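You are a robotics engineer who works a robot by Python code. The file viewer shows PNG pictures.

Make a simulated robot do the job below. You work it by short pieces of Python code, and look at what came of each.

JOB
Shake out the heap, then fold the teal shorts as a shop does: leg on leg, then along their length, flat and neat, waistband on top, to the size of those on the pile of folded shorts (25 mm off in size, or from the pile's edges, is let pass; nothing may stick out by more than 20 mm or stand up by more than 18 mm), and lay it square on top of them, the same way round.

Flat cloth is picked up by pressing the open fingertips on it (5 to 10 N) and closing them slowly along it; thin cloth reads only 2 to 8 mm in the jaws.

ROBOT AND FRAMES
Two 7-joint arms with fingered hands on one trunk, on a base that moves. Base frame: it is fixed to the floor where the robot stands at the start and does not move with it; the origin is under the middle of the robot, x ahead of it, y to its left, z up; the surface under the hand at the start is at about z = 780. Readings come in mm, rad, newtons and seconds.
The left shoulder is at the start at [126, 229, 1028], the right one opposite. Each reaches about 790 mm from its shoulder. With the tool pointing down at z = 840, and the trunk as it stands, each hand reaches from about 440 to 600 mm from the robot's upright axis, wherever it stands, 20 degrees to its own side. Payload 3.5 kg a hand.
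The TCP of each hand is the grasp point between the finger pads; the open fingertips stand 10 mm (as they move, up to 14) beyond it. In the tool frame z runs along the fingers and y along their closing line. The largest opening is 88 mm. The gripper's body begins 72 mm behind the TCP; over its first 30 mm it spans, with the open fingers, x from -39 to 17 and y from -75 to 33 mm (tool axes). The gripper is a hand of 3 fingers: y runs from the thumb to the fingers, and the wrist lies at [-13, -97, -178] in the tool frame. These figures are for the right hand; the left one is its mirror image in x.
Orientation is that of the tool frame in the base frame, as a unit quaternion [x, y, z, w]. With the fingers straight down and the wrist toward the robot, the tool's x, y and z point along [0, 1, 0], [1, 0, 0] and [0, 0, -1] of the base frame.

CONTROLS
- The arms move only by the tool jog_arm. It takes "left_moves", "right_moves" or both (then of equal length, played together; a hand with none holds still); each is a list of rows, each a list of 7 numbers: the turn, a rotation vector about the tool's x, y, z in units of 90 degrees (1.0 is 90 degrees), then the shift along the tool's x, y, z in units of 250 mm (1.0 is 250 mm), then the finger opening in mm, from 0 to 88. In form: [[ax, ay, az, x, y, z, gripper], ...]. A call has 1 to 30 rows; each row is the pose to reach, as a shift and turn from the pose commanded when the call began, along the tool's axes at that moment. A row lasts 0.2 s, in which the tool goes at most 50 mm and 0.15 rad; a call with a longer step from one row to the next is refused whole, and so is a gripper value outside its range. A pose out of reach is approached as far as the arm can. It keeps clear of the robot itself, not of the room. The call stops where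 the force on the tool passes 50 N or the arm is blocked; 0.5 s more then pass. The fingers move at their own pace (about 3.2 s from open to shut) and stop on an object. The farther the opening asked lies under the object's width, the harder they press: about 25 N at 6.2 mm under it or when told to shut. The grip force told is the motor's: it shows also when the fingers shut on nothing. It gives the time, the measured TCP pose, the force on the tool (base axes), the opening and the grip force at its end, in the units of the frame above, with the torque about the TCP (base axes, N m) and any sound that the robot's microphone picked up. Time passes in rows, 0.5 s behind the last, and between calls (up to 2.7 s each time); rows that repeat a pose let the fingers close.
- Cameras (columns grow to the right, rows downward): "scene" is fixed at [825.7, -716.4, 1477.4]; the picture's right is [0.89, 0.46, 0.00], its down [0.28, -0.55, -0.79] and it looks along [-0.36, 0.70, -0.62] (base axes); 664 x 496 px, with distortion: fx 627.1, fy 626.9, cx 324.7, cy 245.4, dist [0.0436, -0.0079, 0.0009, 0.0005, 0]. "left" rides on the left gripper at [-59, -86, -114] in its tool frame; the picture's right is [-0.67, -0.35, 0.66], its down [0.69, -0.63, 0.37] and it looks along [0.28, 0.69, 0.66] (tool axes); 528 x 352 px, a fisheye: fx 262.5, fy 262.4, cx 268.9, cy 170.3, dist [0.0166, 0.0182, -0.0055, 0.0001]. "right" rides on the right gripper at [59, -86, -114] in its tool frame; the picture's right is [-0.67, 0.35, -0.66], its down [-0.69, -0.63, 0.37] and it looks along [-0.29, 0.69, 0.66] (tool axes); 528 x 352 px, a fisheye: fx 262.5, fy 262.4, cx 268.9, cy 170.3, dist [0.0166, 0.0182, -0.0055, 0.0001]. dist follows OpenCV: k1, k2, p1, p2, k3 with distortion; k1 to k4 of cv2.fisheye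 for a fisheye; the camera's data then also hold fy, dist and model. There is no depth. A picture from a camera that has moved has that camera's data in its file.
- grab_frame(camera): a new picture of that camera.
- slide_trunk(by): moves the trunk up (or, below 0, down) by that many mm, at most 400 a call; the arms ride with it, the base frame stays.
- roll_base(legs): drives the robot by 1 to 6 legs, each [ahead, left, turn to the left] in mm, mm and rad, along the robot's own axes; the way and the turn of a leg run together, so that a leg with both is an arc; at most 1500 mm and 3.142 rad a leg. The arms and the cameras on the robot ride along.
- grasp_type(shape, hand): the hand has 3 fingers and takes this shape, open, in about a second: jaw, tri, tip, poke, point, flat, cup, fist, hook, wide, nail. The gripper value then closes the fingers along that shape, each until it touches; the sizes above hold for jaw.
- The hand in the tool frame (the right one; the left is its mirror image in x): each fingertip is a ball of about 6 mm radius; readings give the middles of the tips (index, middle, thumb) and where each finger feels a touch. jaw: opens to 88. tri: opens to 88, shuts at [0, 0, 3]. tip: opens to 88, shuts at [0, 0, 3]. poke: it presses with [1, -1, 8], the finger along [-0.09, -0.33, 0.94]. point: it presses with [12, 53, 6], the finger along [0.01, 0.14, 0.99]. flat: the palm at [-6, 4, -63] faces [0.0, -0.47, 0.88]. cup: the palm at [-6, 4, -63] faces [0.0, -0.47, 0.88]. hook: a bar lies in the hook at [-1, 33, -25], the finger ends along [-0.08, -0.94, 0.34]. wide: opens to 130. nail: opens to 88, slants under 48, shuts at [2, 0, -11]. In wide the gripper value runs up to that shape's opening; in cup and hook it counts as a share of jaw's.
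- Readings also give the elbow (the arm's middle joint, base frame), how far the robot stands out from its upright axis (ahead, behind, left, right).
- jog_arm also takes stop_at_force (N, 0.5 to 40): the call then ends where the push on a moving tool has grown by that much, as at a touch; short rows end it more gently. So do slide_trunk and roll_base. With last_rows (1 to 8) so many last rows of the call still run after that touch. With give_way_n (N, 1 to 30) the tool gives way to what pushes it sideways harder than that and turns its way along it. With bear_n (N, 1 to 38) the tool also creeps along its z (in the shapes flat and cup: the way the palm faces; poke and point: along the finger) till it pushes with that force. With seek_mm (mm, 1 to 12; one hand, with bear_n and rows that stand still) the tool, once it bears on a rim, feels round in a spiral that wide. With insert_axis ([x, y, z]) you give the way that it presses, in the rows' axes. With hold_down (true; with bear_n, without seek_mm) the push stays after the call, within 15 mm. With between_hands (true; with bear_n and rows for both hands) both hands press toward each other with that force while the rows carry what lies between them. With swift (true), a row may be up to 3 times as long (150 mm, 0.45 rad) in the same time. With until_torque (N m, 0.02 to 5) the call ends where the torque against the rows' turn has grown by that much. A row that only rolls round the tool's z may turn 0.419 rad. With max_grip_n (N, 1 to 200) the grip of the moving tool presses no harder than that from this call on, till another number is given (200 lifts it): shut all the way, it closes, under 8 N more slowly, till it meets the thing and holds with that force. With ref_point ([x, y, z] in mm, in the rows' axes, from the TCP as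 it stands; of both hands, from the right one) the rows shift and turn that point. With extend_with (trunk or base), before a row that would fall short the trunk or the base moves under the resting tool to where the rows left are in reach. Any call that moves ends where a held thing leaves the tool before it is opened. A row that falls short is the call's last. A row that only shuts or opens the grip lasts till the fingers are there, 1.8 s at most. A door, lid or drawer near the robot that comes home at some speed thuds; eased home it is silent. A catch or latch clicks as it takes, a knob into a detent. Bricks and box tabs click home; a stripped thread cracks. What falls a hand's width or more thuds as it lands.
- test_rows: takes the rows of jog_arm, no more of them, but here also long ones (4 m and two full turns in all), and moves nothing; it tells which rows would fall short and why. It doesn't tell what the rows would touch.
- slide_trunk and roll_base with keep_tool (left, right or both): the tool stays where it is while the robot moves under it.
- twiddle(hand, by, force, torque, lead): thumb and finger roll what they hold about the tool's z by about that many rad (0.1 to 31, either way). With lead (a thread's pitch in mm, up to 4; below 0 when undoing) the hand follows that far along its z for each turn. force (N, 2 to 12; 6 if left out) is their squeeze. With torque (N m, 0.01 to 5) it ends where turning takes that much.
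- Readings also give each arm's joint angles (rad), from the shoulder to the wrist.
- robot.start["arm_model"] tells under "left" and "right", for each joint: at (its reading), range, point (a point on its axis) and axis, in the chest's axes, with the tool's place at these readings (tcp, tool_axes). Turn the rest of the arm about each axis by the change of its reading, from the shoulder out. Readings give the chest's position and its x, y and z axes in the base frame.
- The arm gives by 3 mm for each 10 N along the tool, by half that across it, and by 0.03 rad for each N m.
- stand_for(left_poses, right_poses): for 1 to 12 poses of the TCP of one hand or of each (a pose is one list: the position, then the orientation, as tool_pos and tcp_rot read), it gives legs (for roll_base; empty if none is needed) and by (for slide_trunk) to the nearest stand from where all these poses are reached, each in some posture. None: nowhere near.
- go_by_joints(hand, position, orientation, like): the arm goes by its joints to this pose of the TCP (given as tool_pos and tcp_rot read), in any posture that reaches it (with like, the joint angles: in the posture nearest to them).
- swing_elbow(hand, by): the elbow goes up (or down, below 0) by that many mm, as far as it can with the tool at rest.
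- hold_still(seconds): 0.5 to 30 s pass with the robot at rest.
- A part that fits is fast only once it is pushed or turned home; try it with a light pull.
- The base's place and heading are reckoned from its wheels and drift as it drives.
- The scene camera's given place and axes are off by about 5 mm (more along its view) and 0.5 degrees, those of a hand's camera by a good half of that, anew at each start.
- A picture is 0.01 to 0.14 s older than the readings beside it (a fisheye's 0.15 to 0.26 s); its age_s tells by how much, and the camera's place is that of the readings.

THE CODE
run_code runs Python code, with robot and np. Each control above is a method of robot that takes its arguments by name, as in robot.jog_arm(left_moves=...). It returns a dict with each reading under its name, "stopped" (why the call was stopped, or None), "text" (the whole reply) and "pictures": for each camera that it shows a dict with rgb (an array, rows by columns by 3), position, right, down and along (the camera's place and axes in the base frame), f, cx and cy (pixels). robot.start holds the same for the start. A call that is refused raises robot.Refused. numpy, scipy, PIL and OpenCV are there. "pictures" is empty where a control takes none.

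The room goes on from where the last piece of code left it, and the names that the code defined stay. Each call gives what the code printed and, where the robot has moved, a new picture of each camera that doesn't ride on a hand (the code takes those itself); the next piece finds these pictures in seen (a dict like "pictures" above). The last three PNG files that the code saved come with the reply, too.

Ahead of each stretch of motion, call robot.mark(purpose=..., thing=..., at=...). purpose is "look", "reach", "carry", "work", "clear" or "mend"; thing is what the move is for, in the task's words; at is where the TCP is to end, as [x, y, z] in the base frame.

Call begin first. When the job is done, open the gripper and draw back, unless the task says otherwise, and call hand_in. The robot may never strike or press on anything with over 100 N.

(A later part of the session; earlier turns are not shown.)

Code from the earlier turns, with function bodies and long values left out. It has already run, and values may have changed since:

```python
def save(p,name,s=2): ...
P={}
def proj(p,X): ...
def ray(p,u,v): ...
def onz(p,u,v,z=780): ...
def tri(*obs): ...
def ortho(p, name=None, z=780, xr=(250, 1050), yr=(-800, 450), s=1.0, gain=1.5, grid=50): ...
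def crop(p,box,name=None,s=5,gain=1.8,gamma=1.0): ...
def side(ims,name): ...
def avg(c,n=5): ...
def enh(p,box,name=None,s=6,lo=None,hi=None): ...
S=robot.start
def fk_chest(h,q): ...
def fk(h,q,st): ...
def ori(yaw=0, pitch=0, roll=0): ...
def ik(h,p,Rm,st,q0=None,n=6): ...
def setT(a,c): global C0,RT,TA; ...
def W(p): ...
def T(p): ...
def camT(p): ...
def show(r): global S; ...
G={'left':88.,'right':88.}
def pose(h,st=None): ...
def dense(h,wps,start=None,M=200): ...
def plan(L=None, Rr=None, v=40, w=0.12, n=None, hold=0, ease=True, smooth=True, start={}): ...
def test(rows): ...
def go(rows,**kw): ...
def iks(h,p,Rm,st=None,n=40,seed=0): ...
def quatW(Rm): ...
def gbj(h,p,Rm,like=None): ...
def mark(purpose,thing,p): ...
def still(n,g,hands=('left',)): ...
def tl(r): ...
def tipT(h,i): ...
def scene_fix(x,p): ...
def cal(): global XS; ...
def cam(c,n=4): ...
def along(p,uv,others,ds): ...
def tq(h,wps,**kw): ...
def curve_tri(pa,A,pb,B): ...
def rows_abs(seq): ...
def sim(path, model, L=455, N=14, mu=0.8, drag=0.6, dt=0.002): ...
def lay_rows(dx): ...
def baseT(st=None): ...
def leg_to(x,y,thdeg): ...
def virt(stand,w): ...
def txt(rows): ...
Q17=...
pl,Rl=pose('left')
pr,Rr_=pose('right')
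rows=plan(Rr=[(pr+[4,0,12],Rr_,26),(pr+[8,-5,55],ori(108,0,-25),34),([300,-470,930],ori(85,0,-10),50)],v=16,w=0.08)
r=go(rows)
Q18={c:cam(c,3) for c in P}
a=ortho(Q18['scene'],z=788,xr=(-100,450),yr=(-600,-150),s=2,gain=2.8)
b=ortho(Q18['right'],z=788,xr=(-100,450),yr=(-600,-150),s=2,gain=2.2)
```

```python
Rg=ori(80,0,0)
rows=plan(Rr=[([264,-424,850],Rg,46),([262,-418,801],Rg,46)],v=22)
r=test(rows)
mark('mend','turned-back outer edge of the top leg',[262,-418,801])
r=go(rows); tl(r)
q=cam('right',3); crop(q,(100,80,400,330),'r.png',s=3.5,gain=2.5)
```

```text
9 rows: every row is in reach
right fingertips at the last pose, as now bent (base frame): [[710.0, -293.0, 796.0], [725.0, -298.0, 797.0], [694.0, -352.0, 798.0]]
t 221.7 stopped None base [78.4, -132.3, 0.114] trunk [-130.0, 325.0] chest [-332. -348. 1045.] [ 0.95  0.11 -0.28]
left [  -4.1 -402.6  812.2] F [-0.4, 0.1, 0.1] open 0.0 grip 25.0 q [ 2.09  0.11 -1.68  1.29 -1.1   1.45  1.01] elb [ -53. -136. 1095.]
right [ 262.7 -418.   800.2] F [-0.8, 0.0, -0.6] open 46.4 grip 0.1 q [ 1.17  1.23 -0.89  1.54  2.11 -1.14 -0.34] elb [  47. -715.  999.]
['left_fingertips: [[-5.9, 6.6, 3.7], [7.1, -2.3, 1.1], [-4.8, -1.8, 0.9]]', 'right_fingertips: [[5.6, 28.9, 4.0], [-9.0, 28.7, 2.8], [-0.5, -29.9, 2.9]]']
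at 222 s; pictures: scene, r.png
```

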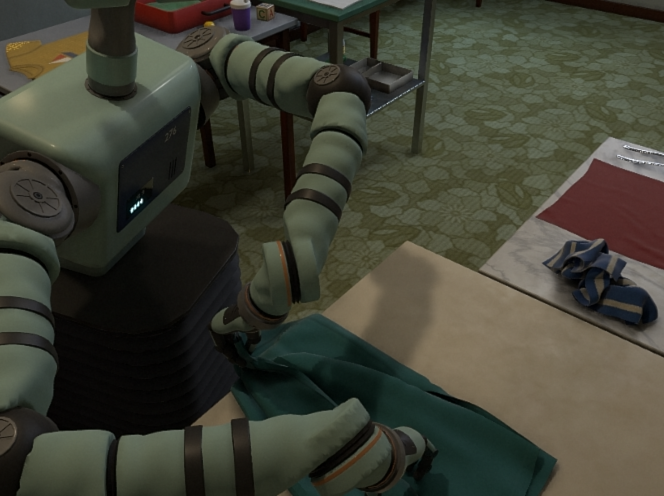

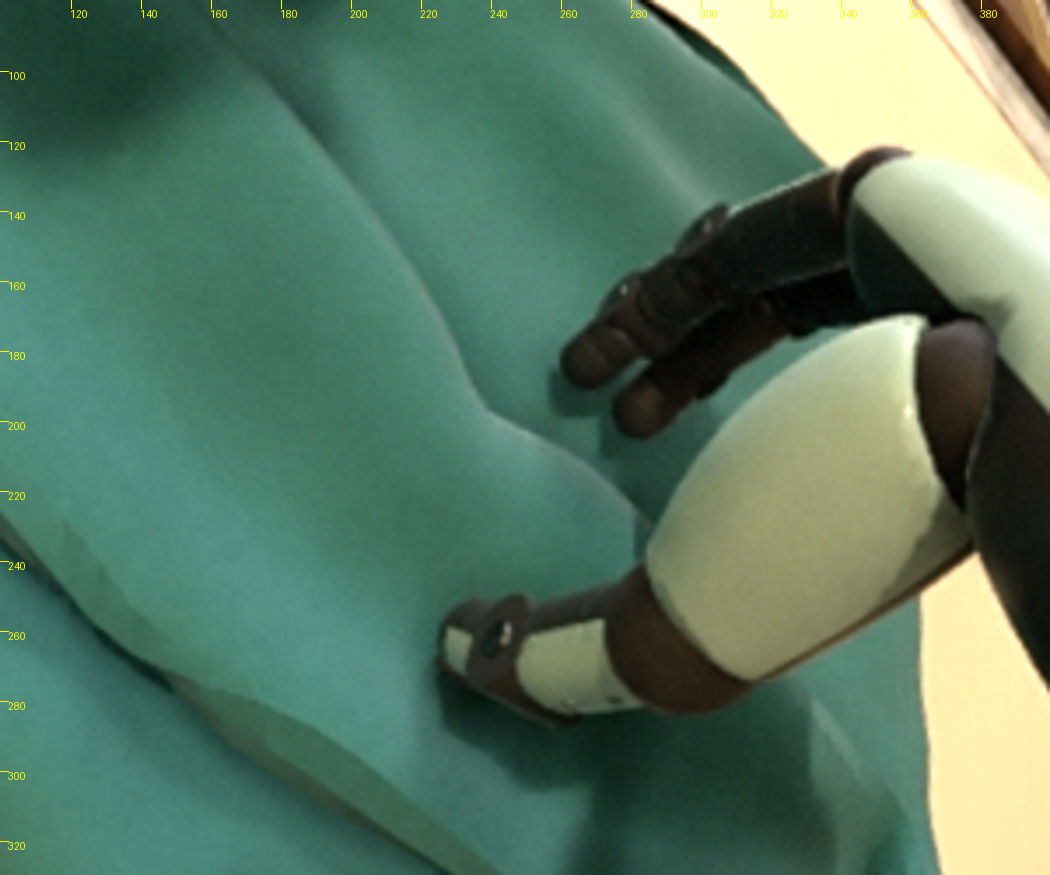

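```python
pr,Rr_=pose('right')
gs=[44,38,32,26,20,14,8,2,0,0,0]
r=go({'right_moves':[[0,0,0,0,0,2.5/250,g] for g in gs]}); tl(r)
q=cam('right',3); crop(q,(100,80,400,330),'r.png',s=3.5,gain=2.5)
```

```text
t 224.6 stopped None base [78.4, -132.3, 0.114] trunk [-130.0, 325.0] chest [-332. -347. 1045.] [ 0.95  0.11 -0.28]
left [  -4.1 -402.6  812.1] F [0.5, -0.2, 0.2] open 0.0 grip 25.3 q [ 2.09  0.11 -1.68  1.29 -1.1   1.45  1.01] elb [ -53. -136. 1095.]
right [ 262.5 -417.9  797.9] F [-1.1, -0.4, 0.5] open 4.7 grip 25.1 q [ 1.17  1.22 -0.89  1.53  2.11 -1.14 -0.34] elb [  47. -715.  998.]
['left_fingertips: [[-5.9, 6.6, 3.7], [7.1, -2.3, 1.1], [-4.8, -1.8, 0.9]]', 'right_fingertips: [[4.9, 5.5, 1.9], [-8.3, 6.7, 2.4], [-1.8, -2.8, 0.4]]']
at 225 s; pictures: scene, r.png
```

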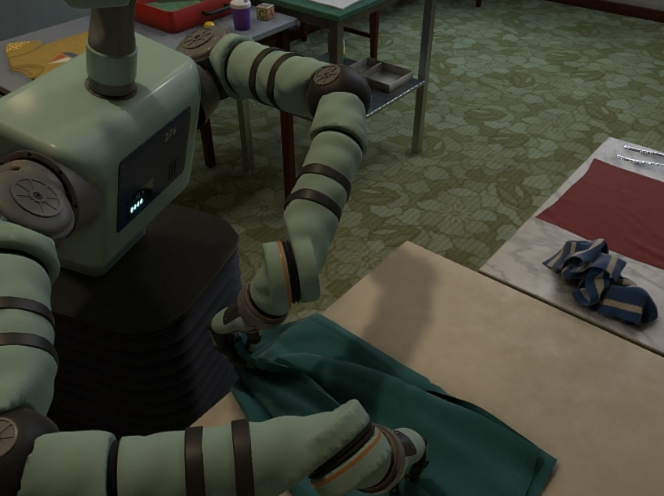

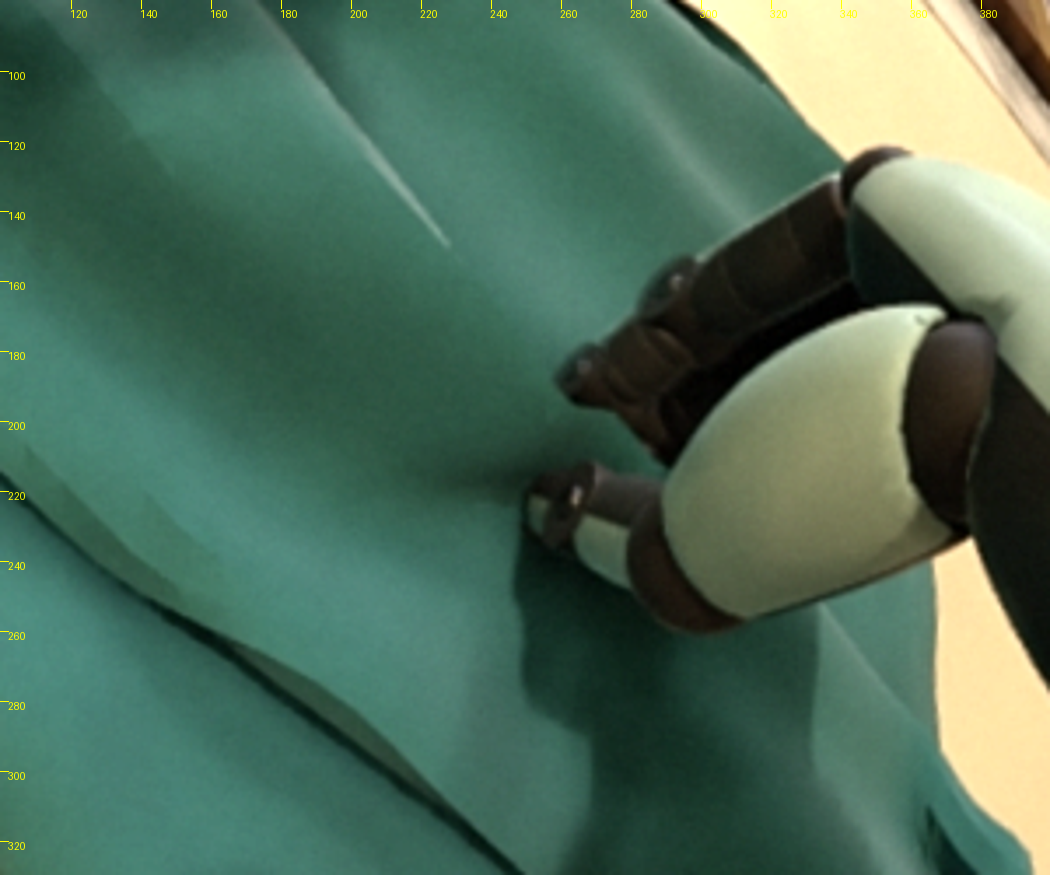

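```python
rows=plan(Rr=[([262,-430,845],ori(82,8,0),0),([261,-470,868],ori(84,18,0),0),([260,-505,848],ori(86,26,0),0),([259,-514,818],ori(86,30,0),0)],v=16,w=0.07)
r=test(rows)
if 'short' not in r['text']:
    r=go(rows); tl(r)
Q19={c:cam(c,3) for c in P}
a=ortho(Q19['scene'],z=788,xr=(-100,450),yr=(-600,-150),s=2,gain=2.8)
b=ortho(Q19['right'],z=788,xr=(-100,450),yr=(-600,-150),s=2,gain=2.2)
side([a,b],'o1.png')
crop(Q19['right'],(0,0,528,352),'r.png',s=2.5,gain=2.2)
```

```text
13 rows: every row is in reach
right fingertips at the last pose, as now bent (base frame): [[677.0, -409.0, 819.0], [691.0, -412.0, 820.0], [681.0, -419.0, 816.0]]
t 228.1 stopped None base [78.4, -132.3, 0.114] trunk [-130.0, 325.0] chest [-331. -348. 1044.] [ 0.95  0.11 -0.28]
left [  -3.4 -403.   812.2] F [1.8, -2.2, -0.7] open 0.0 grip 24.8 q [ 2.09  0.11 -1.68  1.29 -1.1   1.45  1.01] elb [ -53. -136. 1094.]
right [ 258.8 -514.4  818.1] F [-3.1, 1.8, 1.1] open 3.6 grip 25.3 q [ 0.61  1.13 -0.15  1.34  2.65 -1.43 -0.92] elb [ -23. -763.  919.]
['left_fingertips: [[-5.9, 6.6, 3.7], [7.1, -2.3, 1.1], [-4.8, -1.8, 0.9]]', 'right_fingertips: [[6.1, 5.9, 2.0], [-8.5, 5.7, 1.1], [-1.8, -2.8, 0.4]]']
at 228 s; pictures: scene, o1.png, r.png
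```

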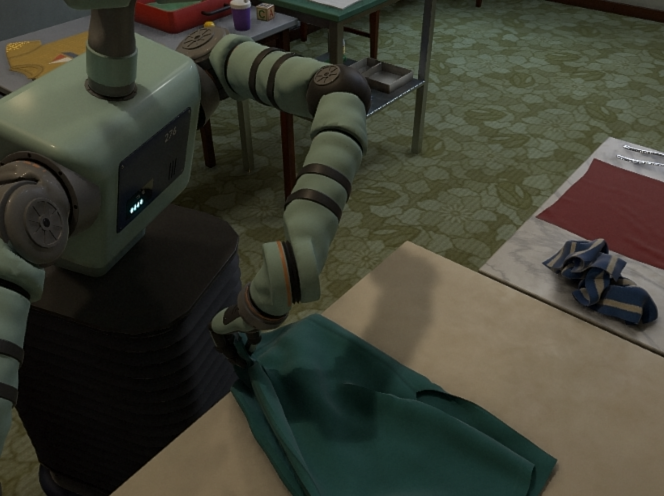

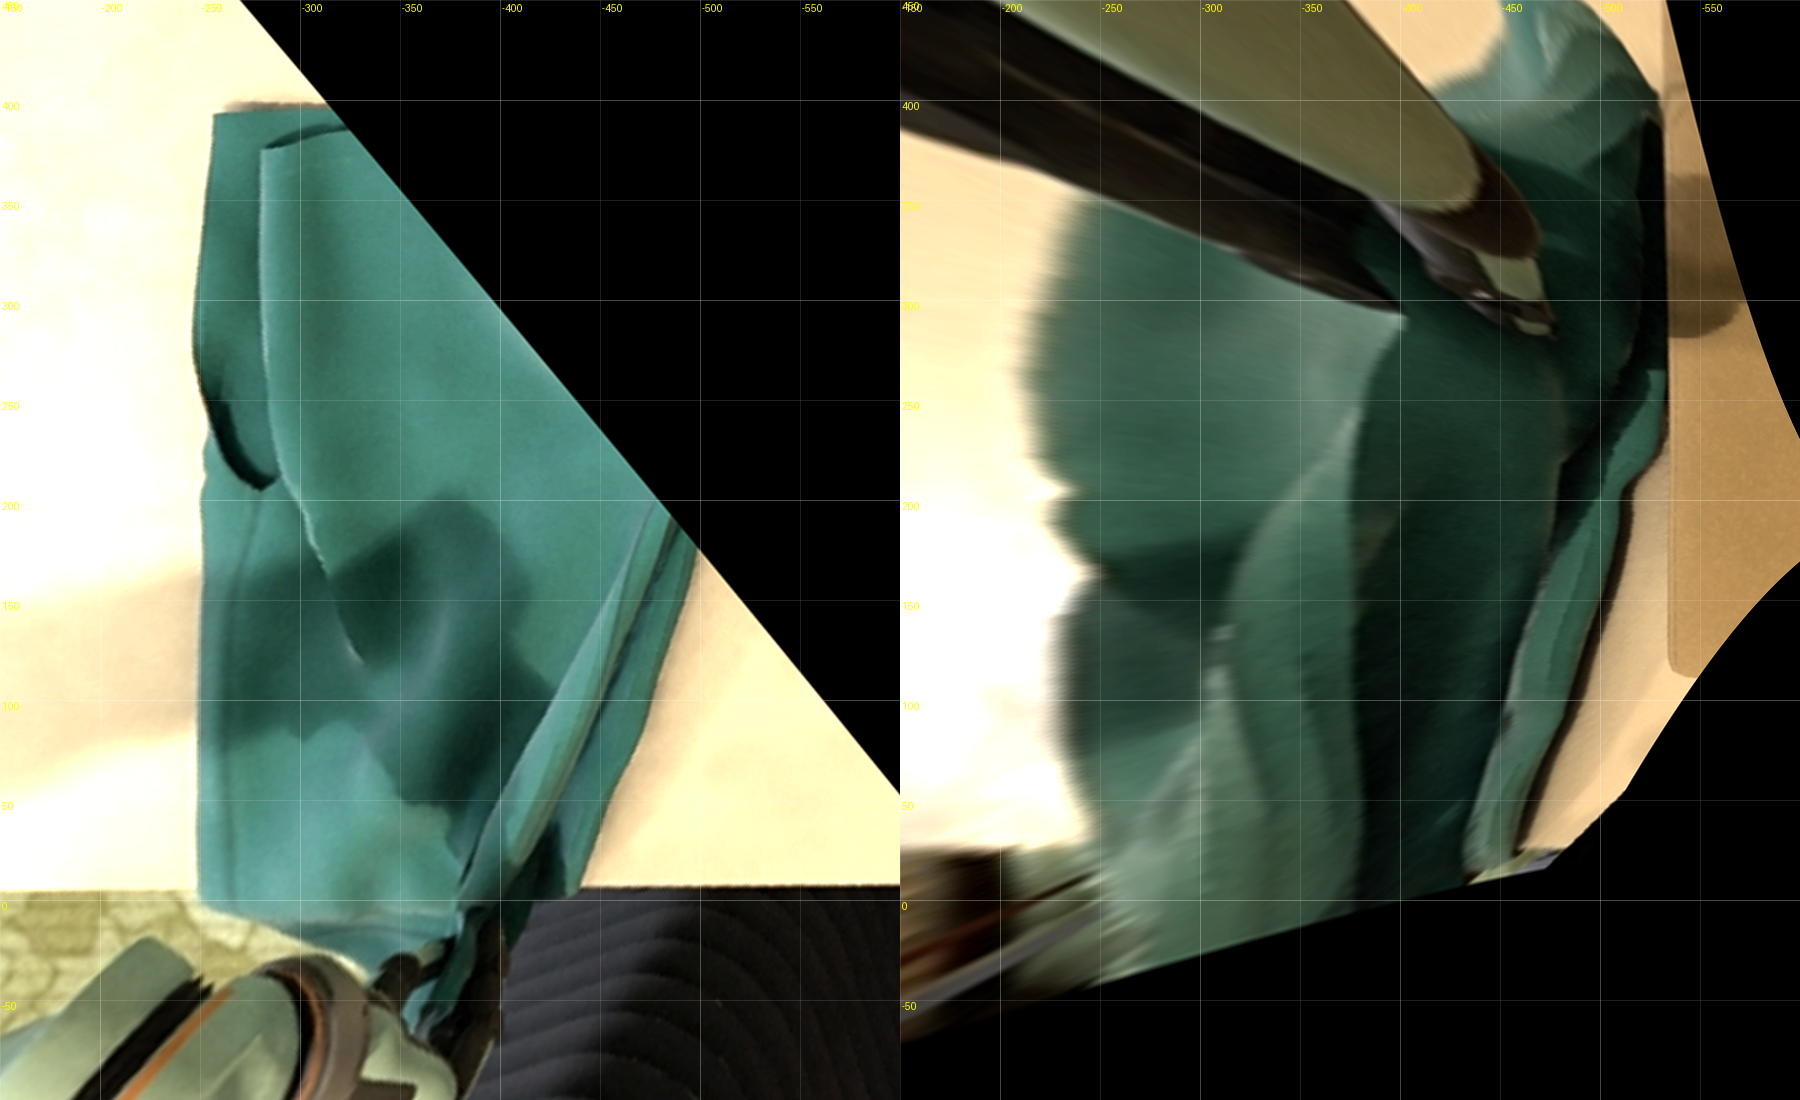

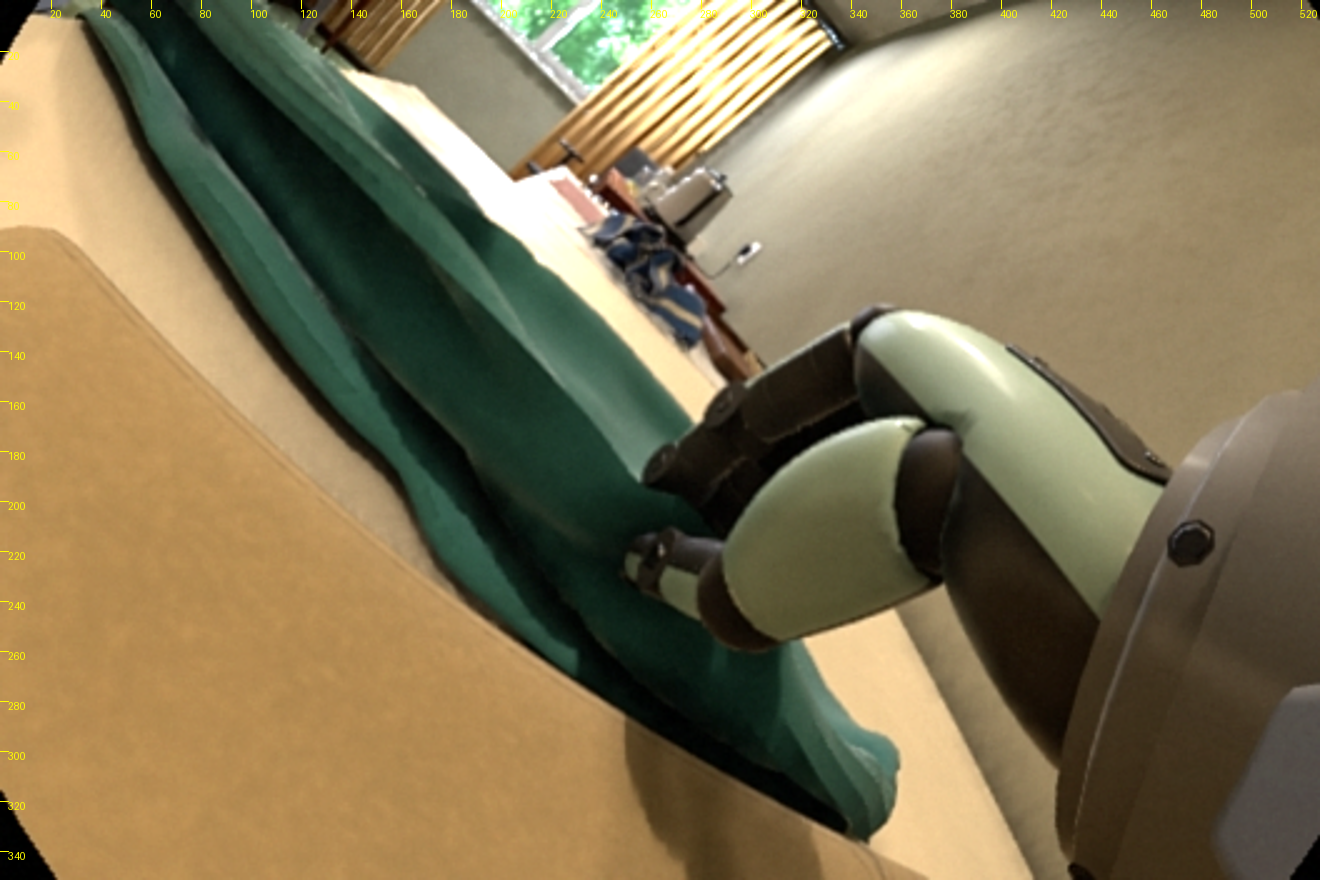

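```python
import inspect
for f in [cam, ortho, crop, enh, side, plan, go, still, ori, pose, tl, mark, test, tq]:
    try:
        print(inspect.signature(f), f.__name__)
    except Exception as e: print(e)
print(pose('left')[0], pose('right')[0], G, baseT())
ps=cam('scene',3); pl=cam('left',3); pr=cam('right',3)
from PIL import Image
Image.fromarray(ps['rgb'].astype('uint8')).resize((1328,992),Image.LANCZOS).save('s.png')
Image.fromarray(pl['rgb'].astype('uint8')).resize((1056,704),Image.LANCZOS).save('l.png')
Image.fromarray(pr['rgb'].astype('uint8')).resize((1056,704),Image.LANCZOS).save('r.png')
```

```text
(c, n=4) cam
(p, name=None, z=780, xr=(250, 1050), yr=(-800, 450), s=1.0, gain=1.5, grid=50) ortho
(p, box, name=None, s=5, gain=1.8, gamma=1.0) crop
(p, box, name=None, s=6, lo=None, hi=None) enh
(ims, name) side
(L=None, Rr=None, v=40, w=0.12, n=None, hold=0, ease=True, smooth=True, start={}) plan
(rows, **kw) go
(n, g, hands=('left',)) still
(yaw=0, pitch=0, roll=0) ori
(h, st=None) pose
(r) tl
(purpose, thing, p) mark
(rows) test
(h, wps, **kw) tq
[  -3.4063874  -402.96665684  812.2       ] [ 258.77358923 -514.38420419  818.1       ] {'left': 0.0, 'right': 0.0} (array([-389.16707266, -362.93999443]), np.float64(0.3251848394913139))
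at 228 s; pictures: s.png, l.png, r.png
```

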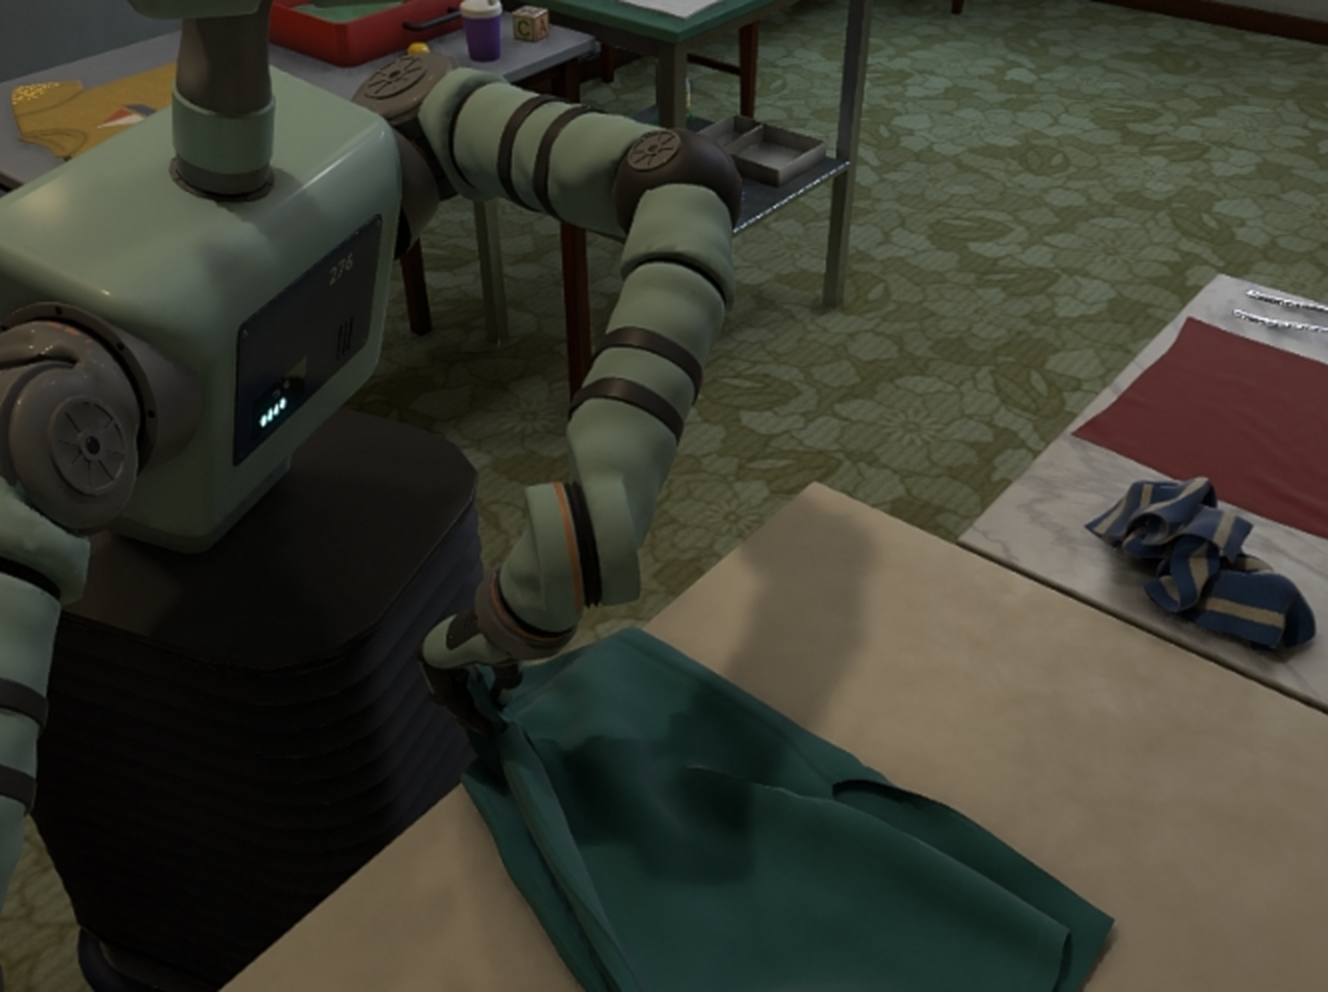

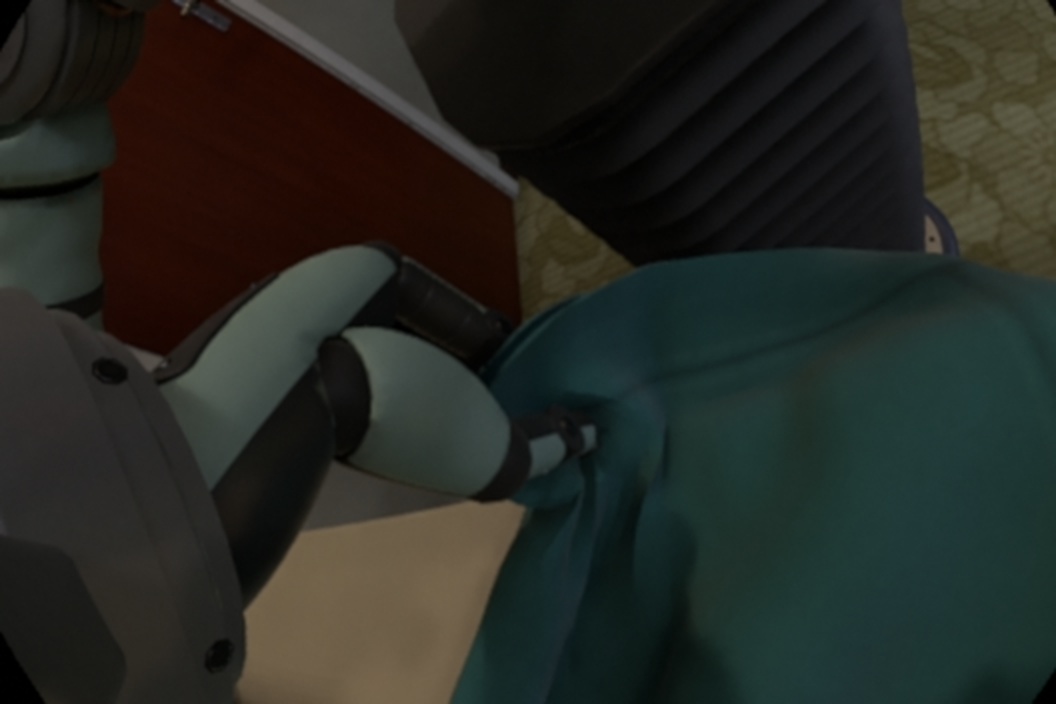

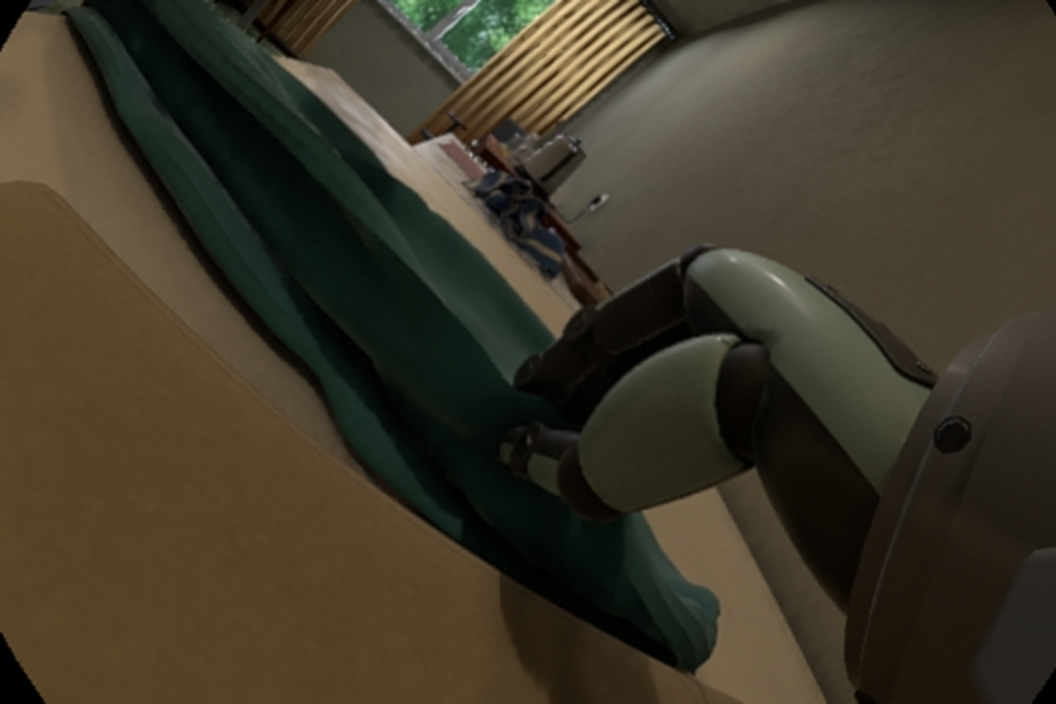

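```python
ps=cam('scene',6)
ortho(ps,'o.png',z=790,xr=(-120,520),yr=(-620,-120),s=1.8,gain=2.6)
enh(ps,(200,300,600,496),'e.png',s=3.3)
import inspect
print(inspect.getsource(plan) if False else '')
```

```text
at 228 s; pictures: o.png, e.png
```

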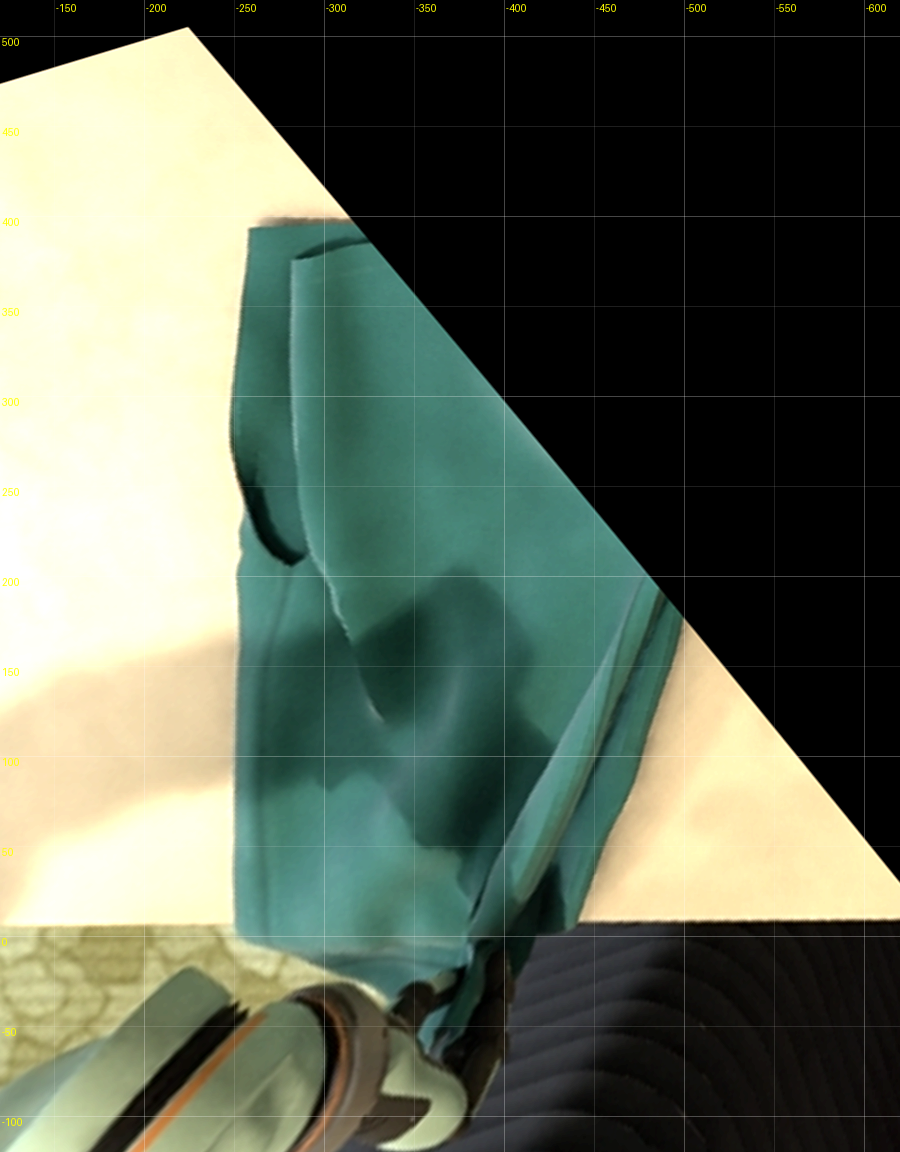

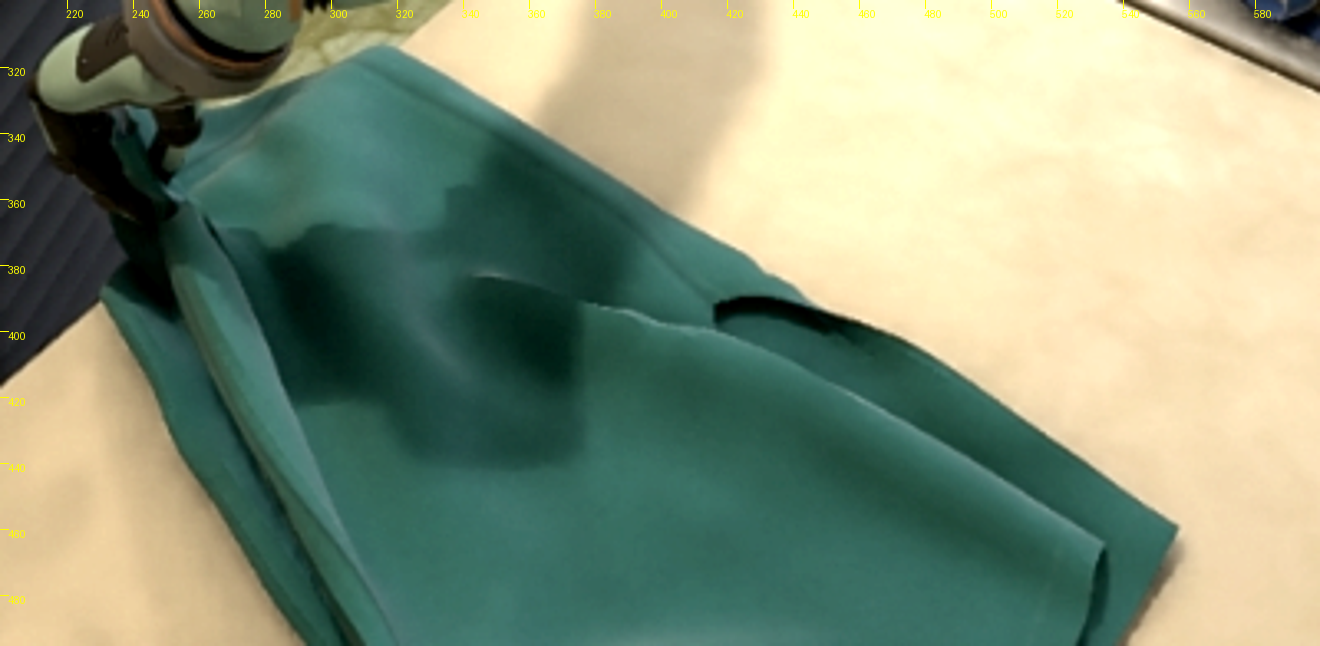

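```python
enh(ps,(200,300,300,410),'e.png',s=9,lo=0,hi=70)
pl=cam('left',6); pr=cam('right',6)
enh(pl,(200,110,400,300),'l.png',s=5,lo=0,hi=100)
enh(pr,(150,100,400,352),'r.png',s=4,lo=0,hi=100)
for h in ('left','right'):
    print(h,[np.round(tipT(h,i)) for i in range(3)],[np.round(proj(ps,tipT(h,i))) for i in range(3)])
p,R=pose('left')
for d in (0,20,40,60): print(d,np.round(proj(ps,p-R[:,2]*d),1),np.round(proj(pl,p-R[:,2]*d),1))
```

```text
left [array([ -12., -400.,  808.]), array([   2., -408.,  811.]), array([  -4., -398.,  811.])] [array([240., 358.]), array([243., 364.]), array([245., 357.])]
right [array([ 253., -508.,  819.]), array([ 268., -510.,  820.]), array([ 260., -517.,  816.])] [array([338., 528.]), array([348., 538.]), array([338., 541.])]
0 [242.7 359.4] [277.6 218.6]
20 [240.2 349.3] [253.7 209.6]
40 [237.6 339. ] [224.9 198.3]
60 [234.9 328.3] [190.6 184.4]
at 228 s; pictures: e.png, l.png, r.png
```

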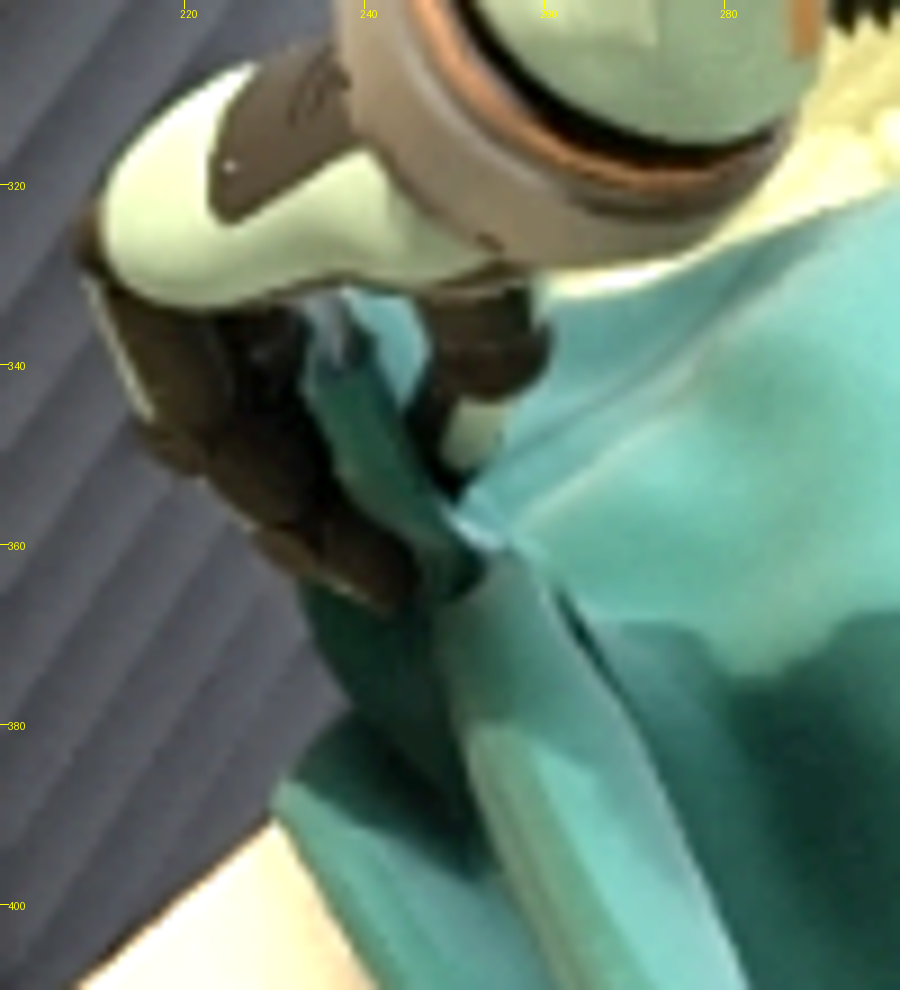

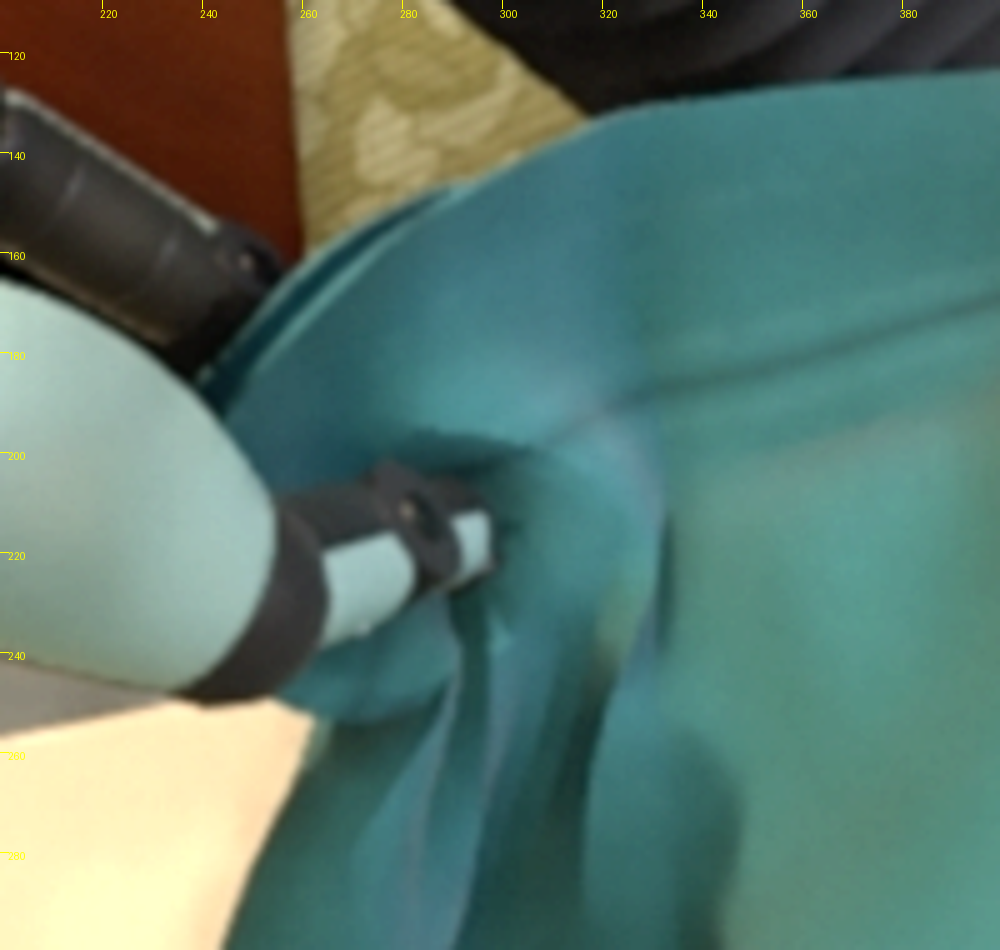

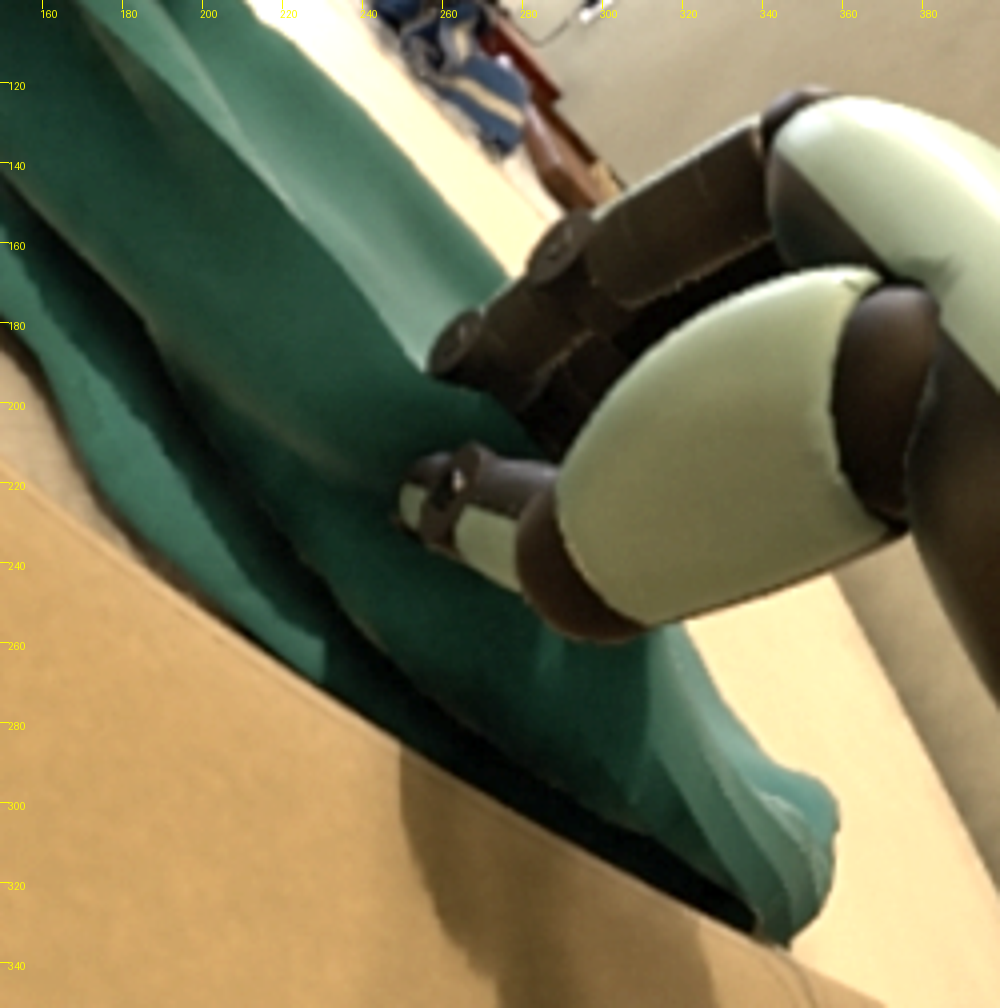

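```python
for h in ('left','right'):
    p,R=pose(h); print(h,np.round(p,1)); print(np.round(R,2))
print(np.round(ori(-155,-5,0),2))
print(S['text'])
```

```text
Traceback (most recent call last):
  File "code86", line 2, in <module>
    p,R=pose(h); print(h,np.round(p,1)); print(np.round(R,2))
        ~~~~^^^
  File "code10", line 7, in pose
    return T(st[h+'_tool_pos']), RT.T@R.from_quat(st[h+'_tcp_rot']).as_matrix()
                                      ^^^^^^^^^^^
AttributeError: 'numpy.ndarray' object has no attribute 'from_quat'
at 228 s; pictures: none, as the robot has not moved
```

```python
from scipy.spatial.transform import Rotation as R
for h in ('left','right'):
    p_,R_=pose(h); print(h,np.round(p_,1)); print(np.round(R_,2))
print(np.round(ori(-155,-5,0),2))
print(S['text'])
print([k for k in S.keys()])
import dis
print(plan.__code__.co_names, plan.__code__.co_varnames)
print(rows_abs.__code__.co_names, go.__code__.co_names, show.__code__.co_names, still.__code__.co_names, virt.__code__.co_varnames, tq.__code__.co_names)
```

```text
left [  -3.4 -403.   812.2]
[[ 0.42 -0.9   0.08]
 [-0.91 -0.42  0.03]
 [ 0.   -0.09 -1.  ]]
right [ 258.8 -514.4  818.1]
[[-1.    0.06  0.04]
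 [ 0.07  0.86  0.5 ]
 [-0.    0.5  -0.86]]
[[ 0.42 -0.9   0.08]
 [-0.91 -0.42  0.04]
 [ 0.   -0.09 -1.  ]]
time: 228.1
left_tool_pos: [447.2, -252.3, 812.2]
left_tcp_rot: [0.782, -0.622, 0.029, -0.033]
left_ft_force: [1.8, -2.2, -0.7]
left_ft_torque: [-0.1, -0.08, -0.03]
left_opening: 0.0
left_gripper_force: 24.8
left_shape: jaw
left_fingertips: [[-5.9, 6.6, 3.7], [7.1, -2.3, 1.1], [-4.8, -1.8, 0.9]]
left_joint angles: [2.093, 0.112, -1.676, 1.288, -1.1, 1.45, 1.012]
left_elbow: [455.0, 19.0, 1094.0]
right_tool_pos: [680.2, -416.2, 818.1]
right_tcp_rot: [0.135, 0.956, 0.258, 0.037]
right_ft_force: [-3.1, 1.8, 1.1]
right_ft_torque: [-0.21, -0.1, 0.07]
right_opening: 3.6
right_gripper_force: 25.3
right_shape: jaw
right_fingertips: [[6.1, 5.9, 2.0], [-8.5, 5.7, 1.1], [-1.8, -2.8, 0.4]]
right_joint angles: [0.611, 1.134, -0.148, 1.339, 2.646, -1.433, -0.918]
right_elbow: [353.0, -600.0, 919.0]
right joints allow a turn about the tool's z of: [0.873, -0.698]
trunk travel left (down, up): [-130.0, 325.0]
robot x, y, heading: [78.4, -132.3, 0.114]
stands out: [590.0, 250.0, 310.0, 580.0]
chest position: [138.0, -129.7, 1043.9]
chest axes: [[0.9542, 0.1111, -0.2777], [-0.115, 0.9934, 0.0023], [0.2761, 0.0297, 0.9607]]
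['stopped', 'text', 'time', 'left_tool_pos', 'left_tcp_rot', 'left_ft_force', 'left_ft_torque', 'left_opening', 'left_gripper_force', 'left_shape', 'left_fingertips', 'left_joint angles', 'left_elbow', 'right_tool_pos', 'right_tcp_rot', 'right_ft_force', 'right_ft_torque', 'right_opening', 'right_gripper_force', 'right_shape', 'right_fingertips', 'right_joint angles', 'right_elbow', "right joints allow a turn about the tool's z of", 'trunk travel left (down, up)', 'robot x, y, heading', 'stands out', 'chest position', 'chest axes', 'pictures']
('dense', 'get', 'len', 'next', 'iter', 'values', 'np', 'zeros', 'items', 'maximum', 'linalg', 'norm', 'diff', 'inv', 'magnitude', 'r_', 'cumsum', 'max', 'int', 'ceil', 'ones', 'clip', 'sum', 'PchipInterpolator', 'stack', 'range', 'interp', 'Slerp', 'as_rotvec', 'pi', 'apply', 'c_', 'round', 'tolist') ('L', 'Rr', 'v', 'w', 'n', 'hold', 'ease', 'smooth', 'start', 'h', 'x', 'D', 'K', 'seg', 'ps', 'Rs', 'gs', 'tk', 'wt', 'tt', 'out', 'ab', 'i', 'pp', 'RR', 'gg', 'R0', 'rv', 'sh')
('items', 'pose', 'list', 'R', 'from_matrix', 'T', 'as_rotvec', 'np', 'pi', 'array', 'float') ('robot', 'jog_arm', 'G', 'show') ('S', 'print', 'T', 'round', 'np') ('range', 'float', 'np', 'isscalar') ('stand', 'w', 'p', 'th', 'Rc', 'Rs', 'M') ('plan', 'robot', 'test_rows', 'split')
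at 228 s; pictures: none, as the robot has not moved
```

```python
Lw=[(np.array([-6,-408,808.]),ori(-145,-25,0),0)]
Rw=[(np.array([250,-512,816.]),ori(86,30,0),0)]
rows=plan(L=Lw,Rr=Rw,v=10,w=0.08)
print(len(rows['left_moves']),test(rows)['text'])
for yaw,pit in ((-90,15),(-75,15),(-75,25),(-60,20)):
    wp=[(np.array([-6,-408,808.]),ori(-145,-25,0),30),(np.array([-10,-415,860.]),ori(-140,-15,0),30),(np.array([150,-330,880.]),ori(-105,5,0),25),(np.array([270,-295,840.]),ori(yaw,pit,0),25),(np.array([272,-298,800.]),ori(yaw,pit,0),25)]
    r=test(plan(L=wp)); print(yaw,pit,r['text'][:400])
```

```text
7 rows: every row is in reach
left fingertips at the last pose, as now bent (base frame): [[437.0, -252.0, 801.0], [448.0, -262.0, 808.0], [443.0, -250.0, 808.0]]
right fingertips at the last pose, as now bent (base frame): [[669.0, -404.0, 817.0], [683.0, -408.0, 817.0], [673.0, -415.0, 814.0]]
7 every row is in reach
left fingertips at the last pose, as now bent (base frame): [[437.0, -252.0, 801.0], [448.0, -262.0, 808.0], [443.0, -250.0, 808.0]]
right fingertips at the last pose, as now bent (base frame): [[669.0, -404.0, 817.0], [683.0, -408.0, 817.0], [673.0, -415.0, 814.0]]
17 rows: left hand would fall short: row 14, 15, 16, 17 (row 14: the arm is stretched; short by 49.0 mm and 0.087 rad; the last pose is in reach with the trunk moved by -100.0 mm; with extend_with the robot looks for a place from which the rows are in reach)
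left fingertips at the last pose, as now bent (base frame): [[731.0, -213.0, 798.0], [746.0, -207.0, 798.0], [734.0, -204.0, 798.0]]
-90 15 left hand would fall short: row 14, 15, 16, 17 (row 14: the arm is stretched; short by 49.0 mm and 0.087 rad; the last pose is in reach with the trunk moved by -100.0 mm; with extend_with the robot looks for a place from which the rows are in reach)
left fingertips at the last pose, as now bent (base frame): [[731.0, -213.0, 798.0], [746.0, -207.0, 798.0], [734.0, -204.0, 798.0]]
19 rows: left hand would fall short: row 15, 16, 17, 18, 19 (row 15: the arm is stretched; short by 10.0 mm and 0.035 rad; the last pose is in reach with the trunk moved by -50.0 mm; with extend_with the robot looks for a place from which the rows are in reach)
left fingertips at the last pose, as now bent (base frame): [[733.0, -215.0, 798.0], [745.0, -205.0, 798.0], [733.0, -205.0, 798.0]]
-75 15 left hand would fall short: row 15, 16, 17, 18, 19 (row 15: the arm is stretched; short by 10.0 mm and 0.035 rad; the last pose is in reach with the trunk moved by -50.0 mm; with extend_with the robot looks for a place from which the rows are in reach)
left fingertips at the last pose, as now bent (base frame): [[733.0, -215.0, 798.0], [745.0, -205.0, 798.0], [733.0, -205.0, 798.0]]
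19 rows: left hand would fall short: row 15, 16, 17, 18, 19 (row 15: the arm is stretched; short by 7.0 mm and 0.017 rad; the last pose is in reach with the trunk moved by -100.0 mm; with extend_with the robot looks for a place from which the rows are in reach)
left fingertips at the last pose, as now bent (base frame): [[733.0, -215.0, 799.0], [745.0, -205.0, 798.0], [733.0, -206.0, 798.0]]
-75 25 left hand would fall short: row 15, 16, 17, 18, 19 (row 15: the arm is stretched; short by 7.0 mm and 0.017 rad; the last pose is in reach with the trunk moved by -100.0 mm; with extend_with the robot looks for a place from which the rows are in reach)
left fingertips at the last pose, as now bent (base frame): [[733.0, -215.0, 799.0], [745.0, -205.0, 798.0], [733.0, -206.0, 798.0]]
21 rows: every row is in reach
left fingertips at the last pose, as now bent (base frame): [[735.0, -216.0, 798.0], [745.0, -203.0, 798.0], [733.0, -207.0, 798.0]]
-60 20 every row is in reach
left fingertips at the last pose, as now bent (base frame): [[735.0, -216.0, 798.0], [745.0, -203.0, 798.0], [733.0, -207.0, 798.0]]
at 228 s; pictures: scene
```

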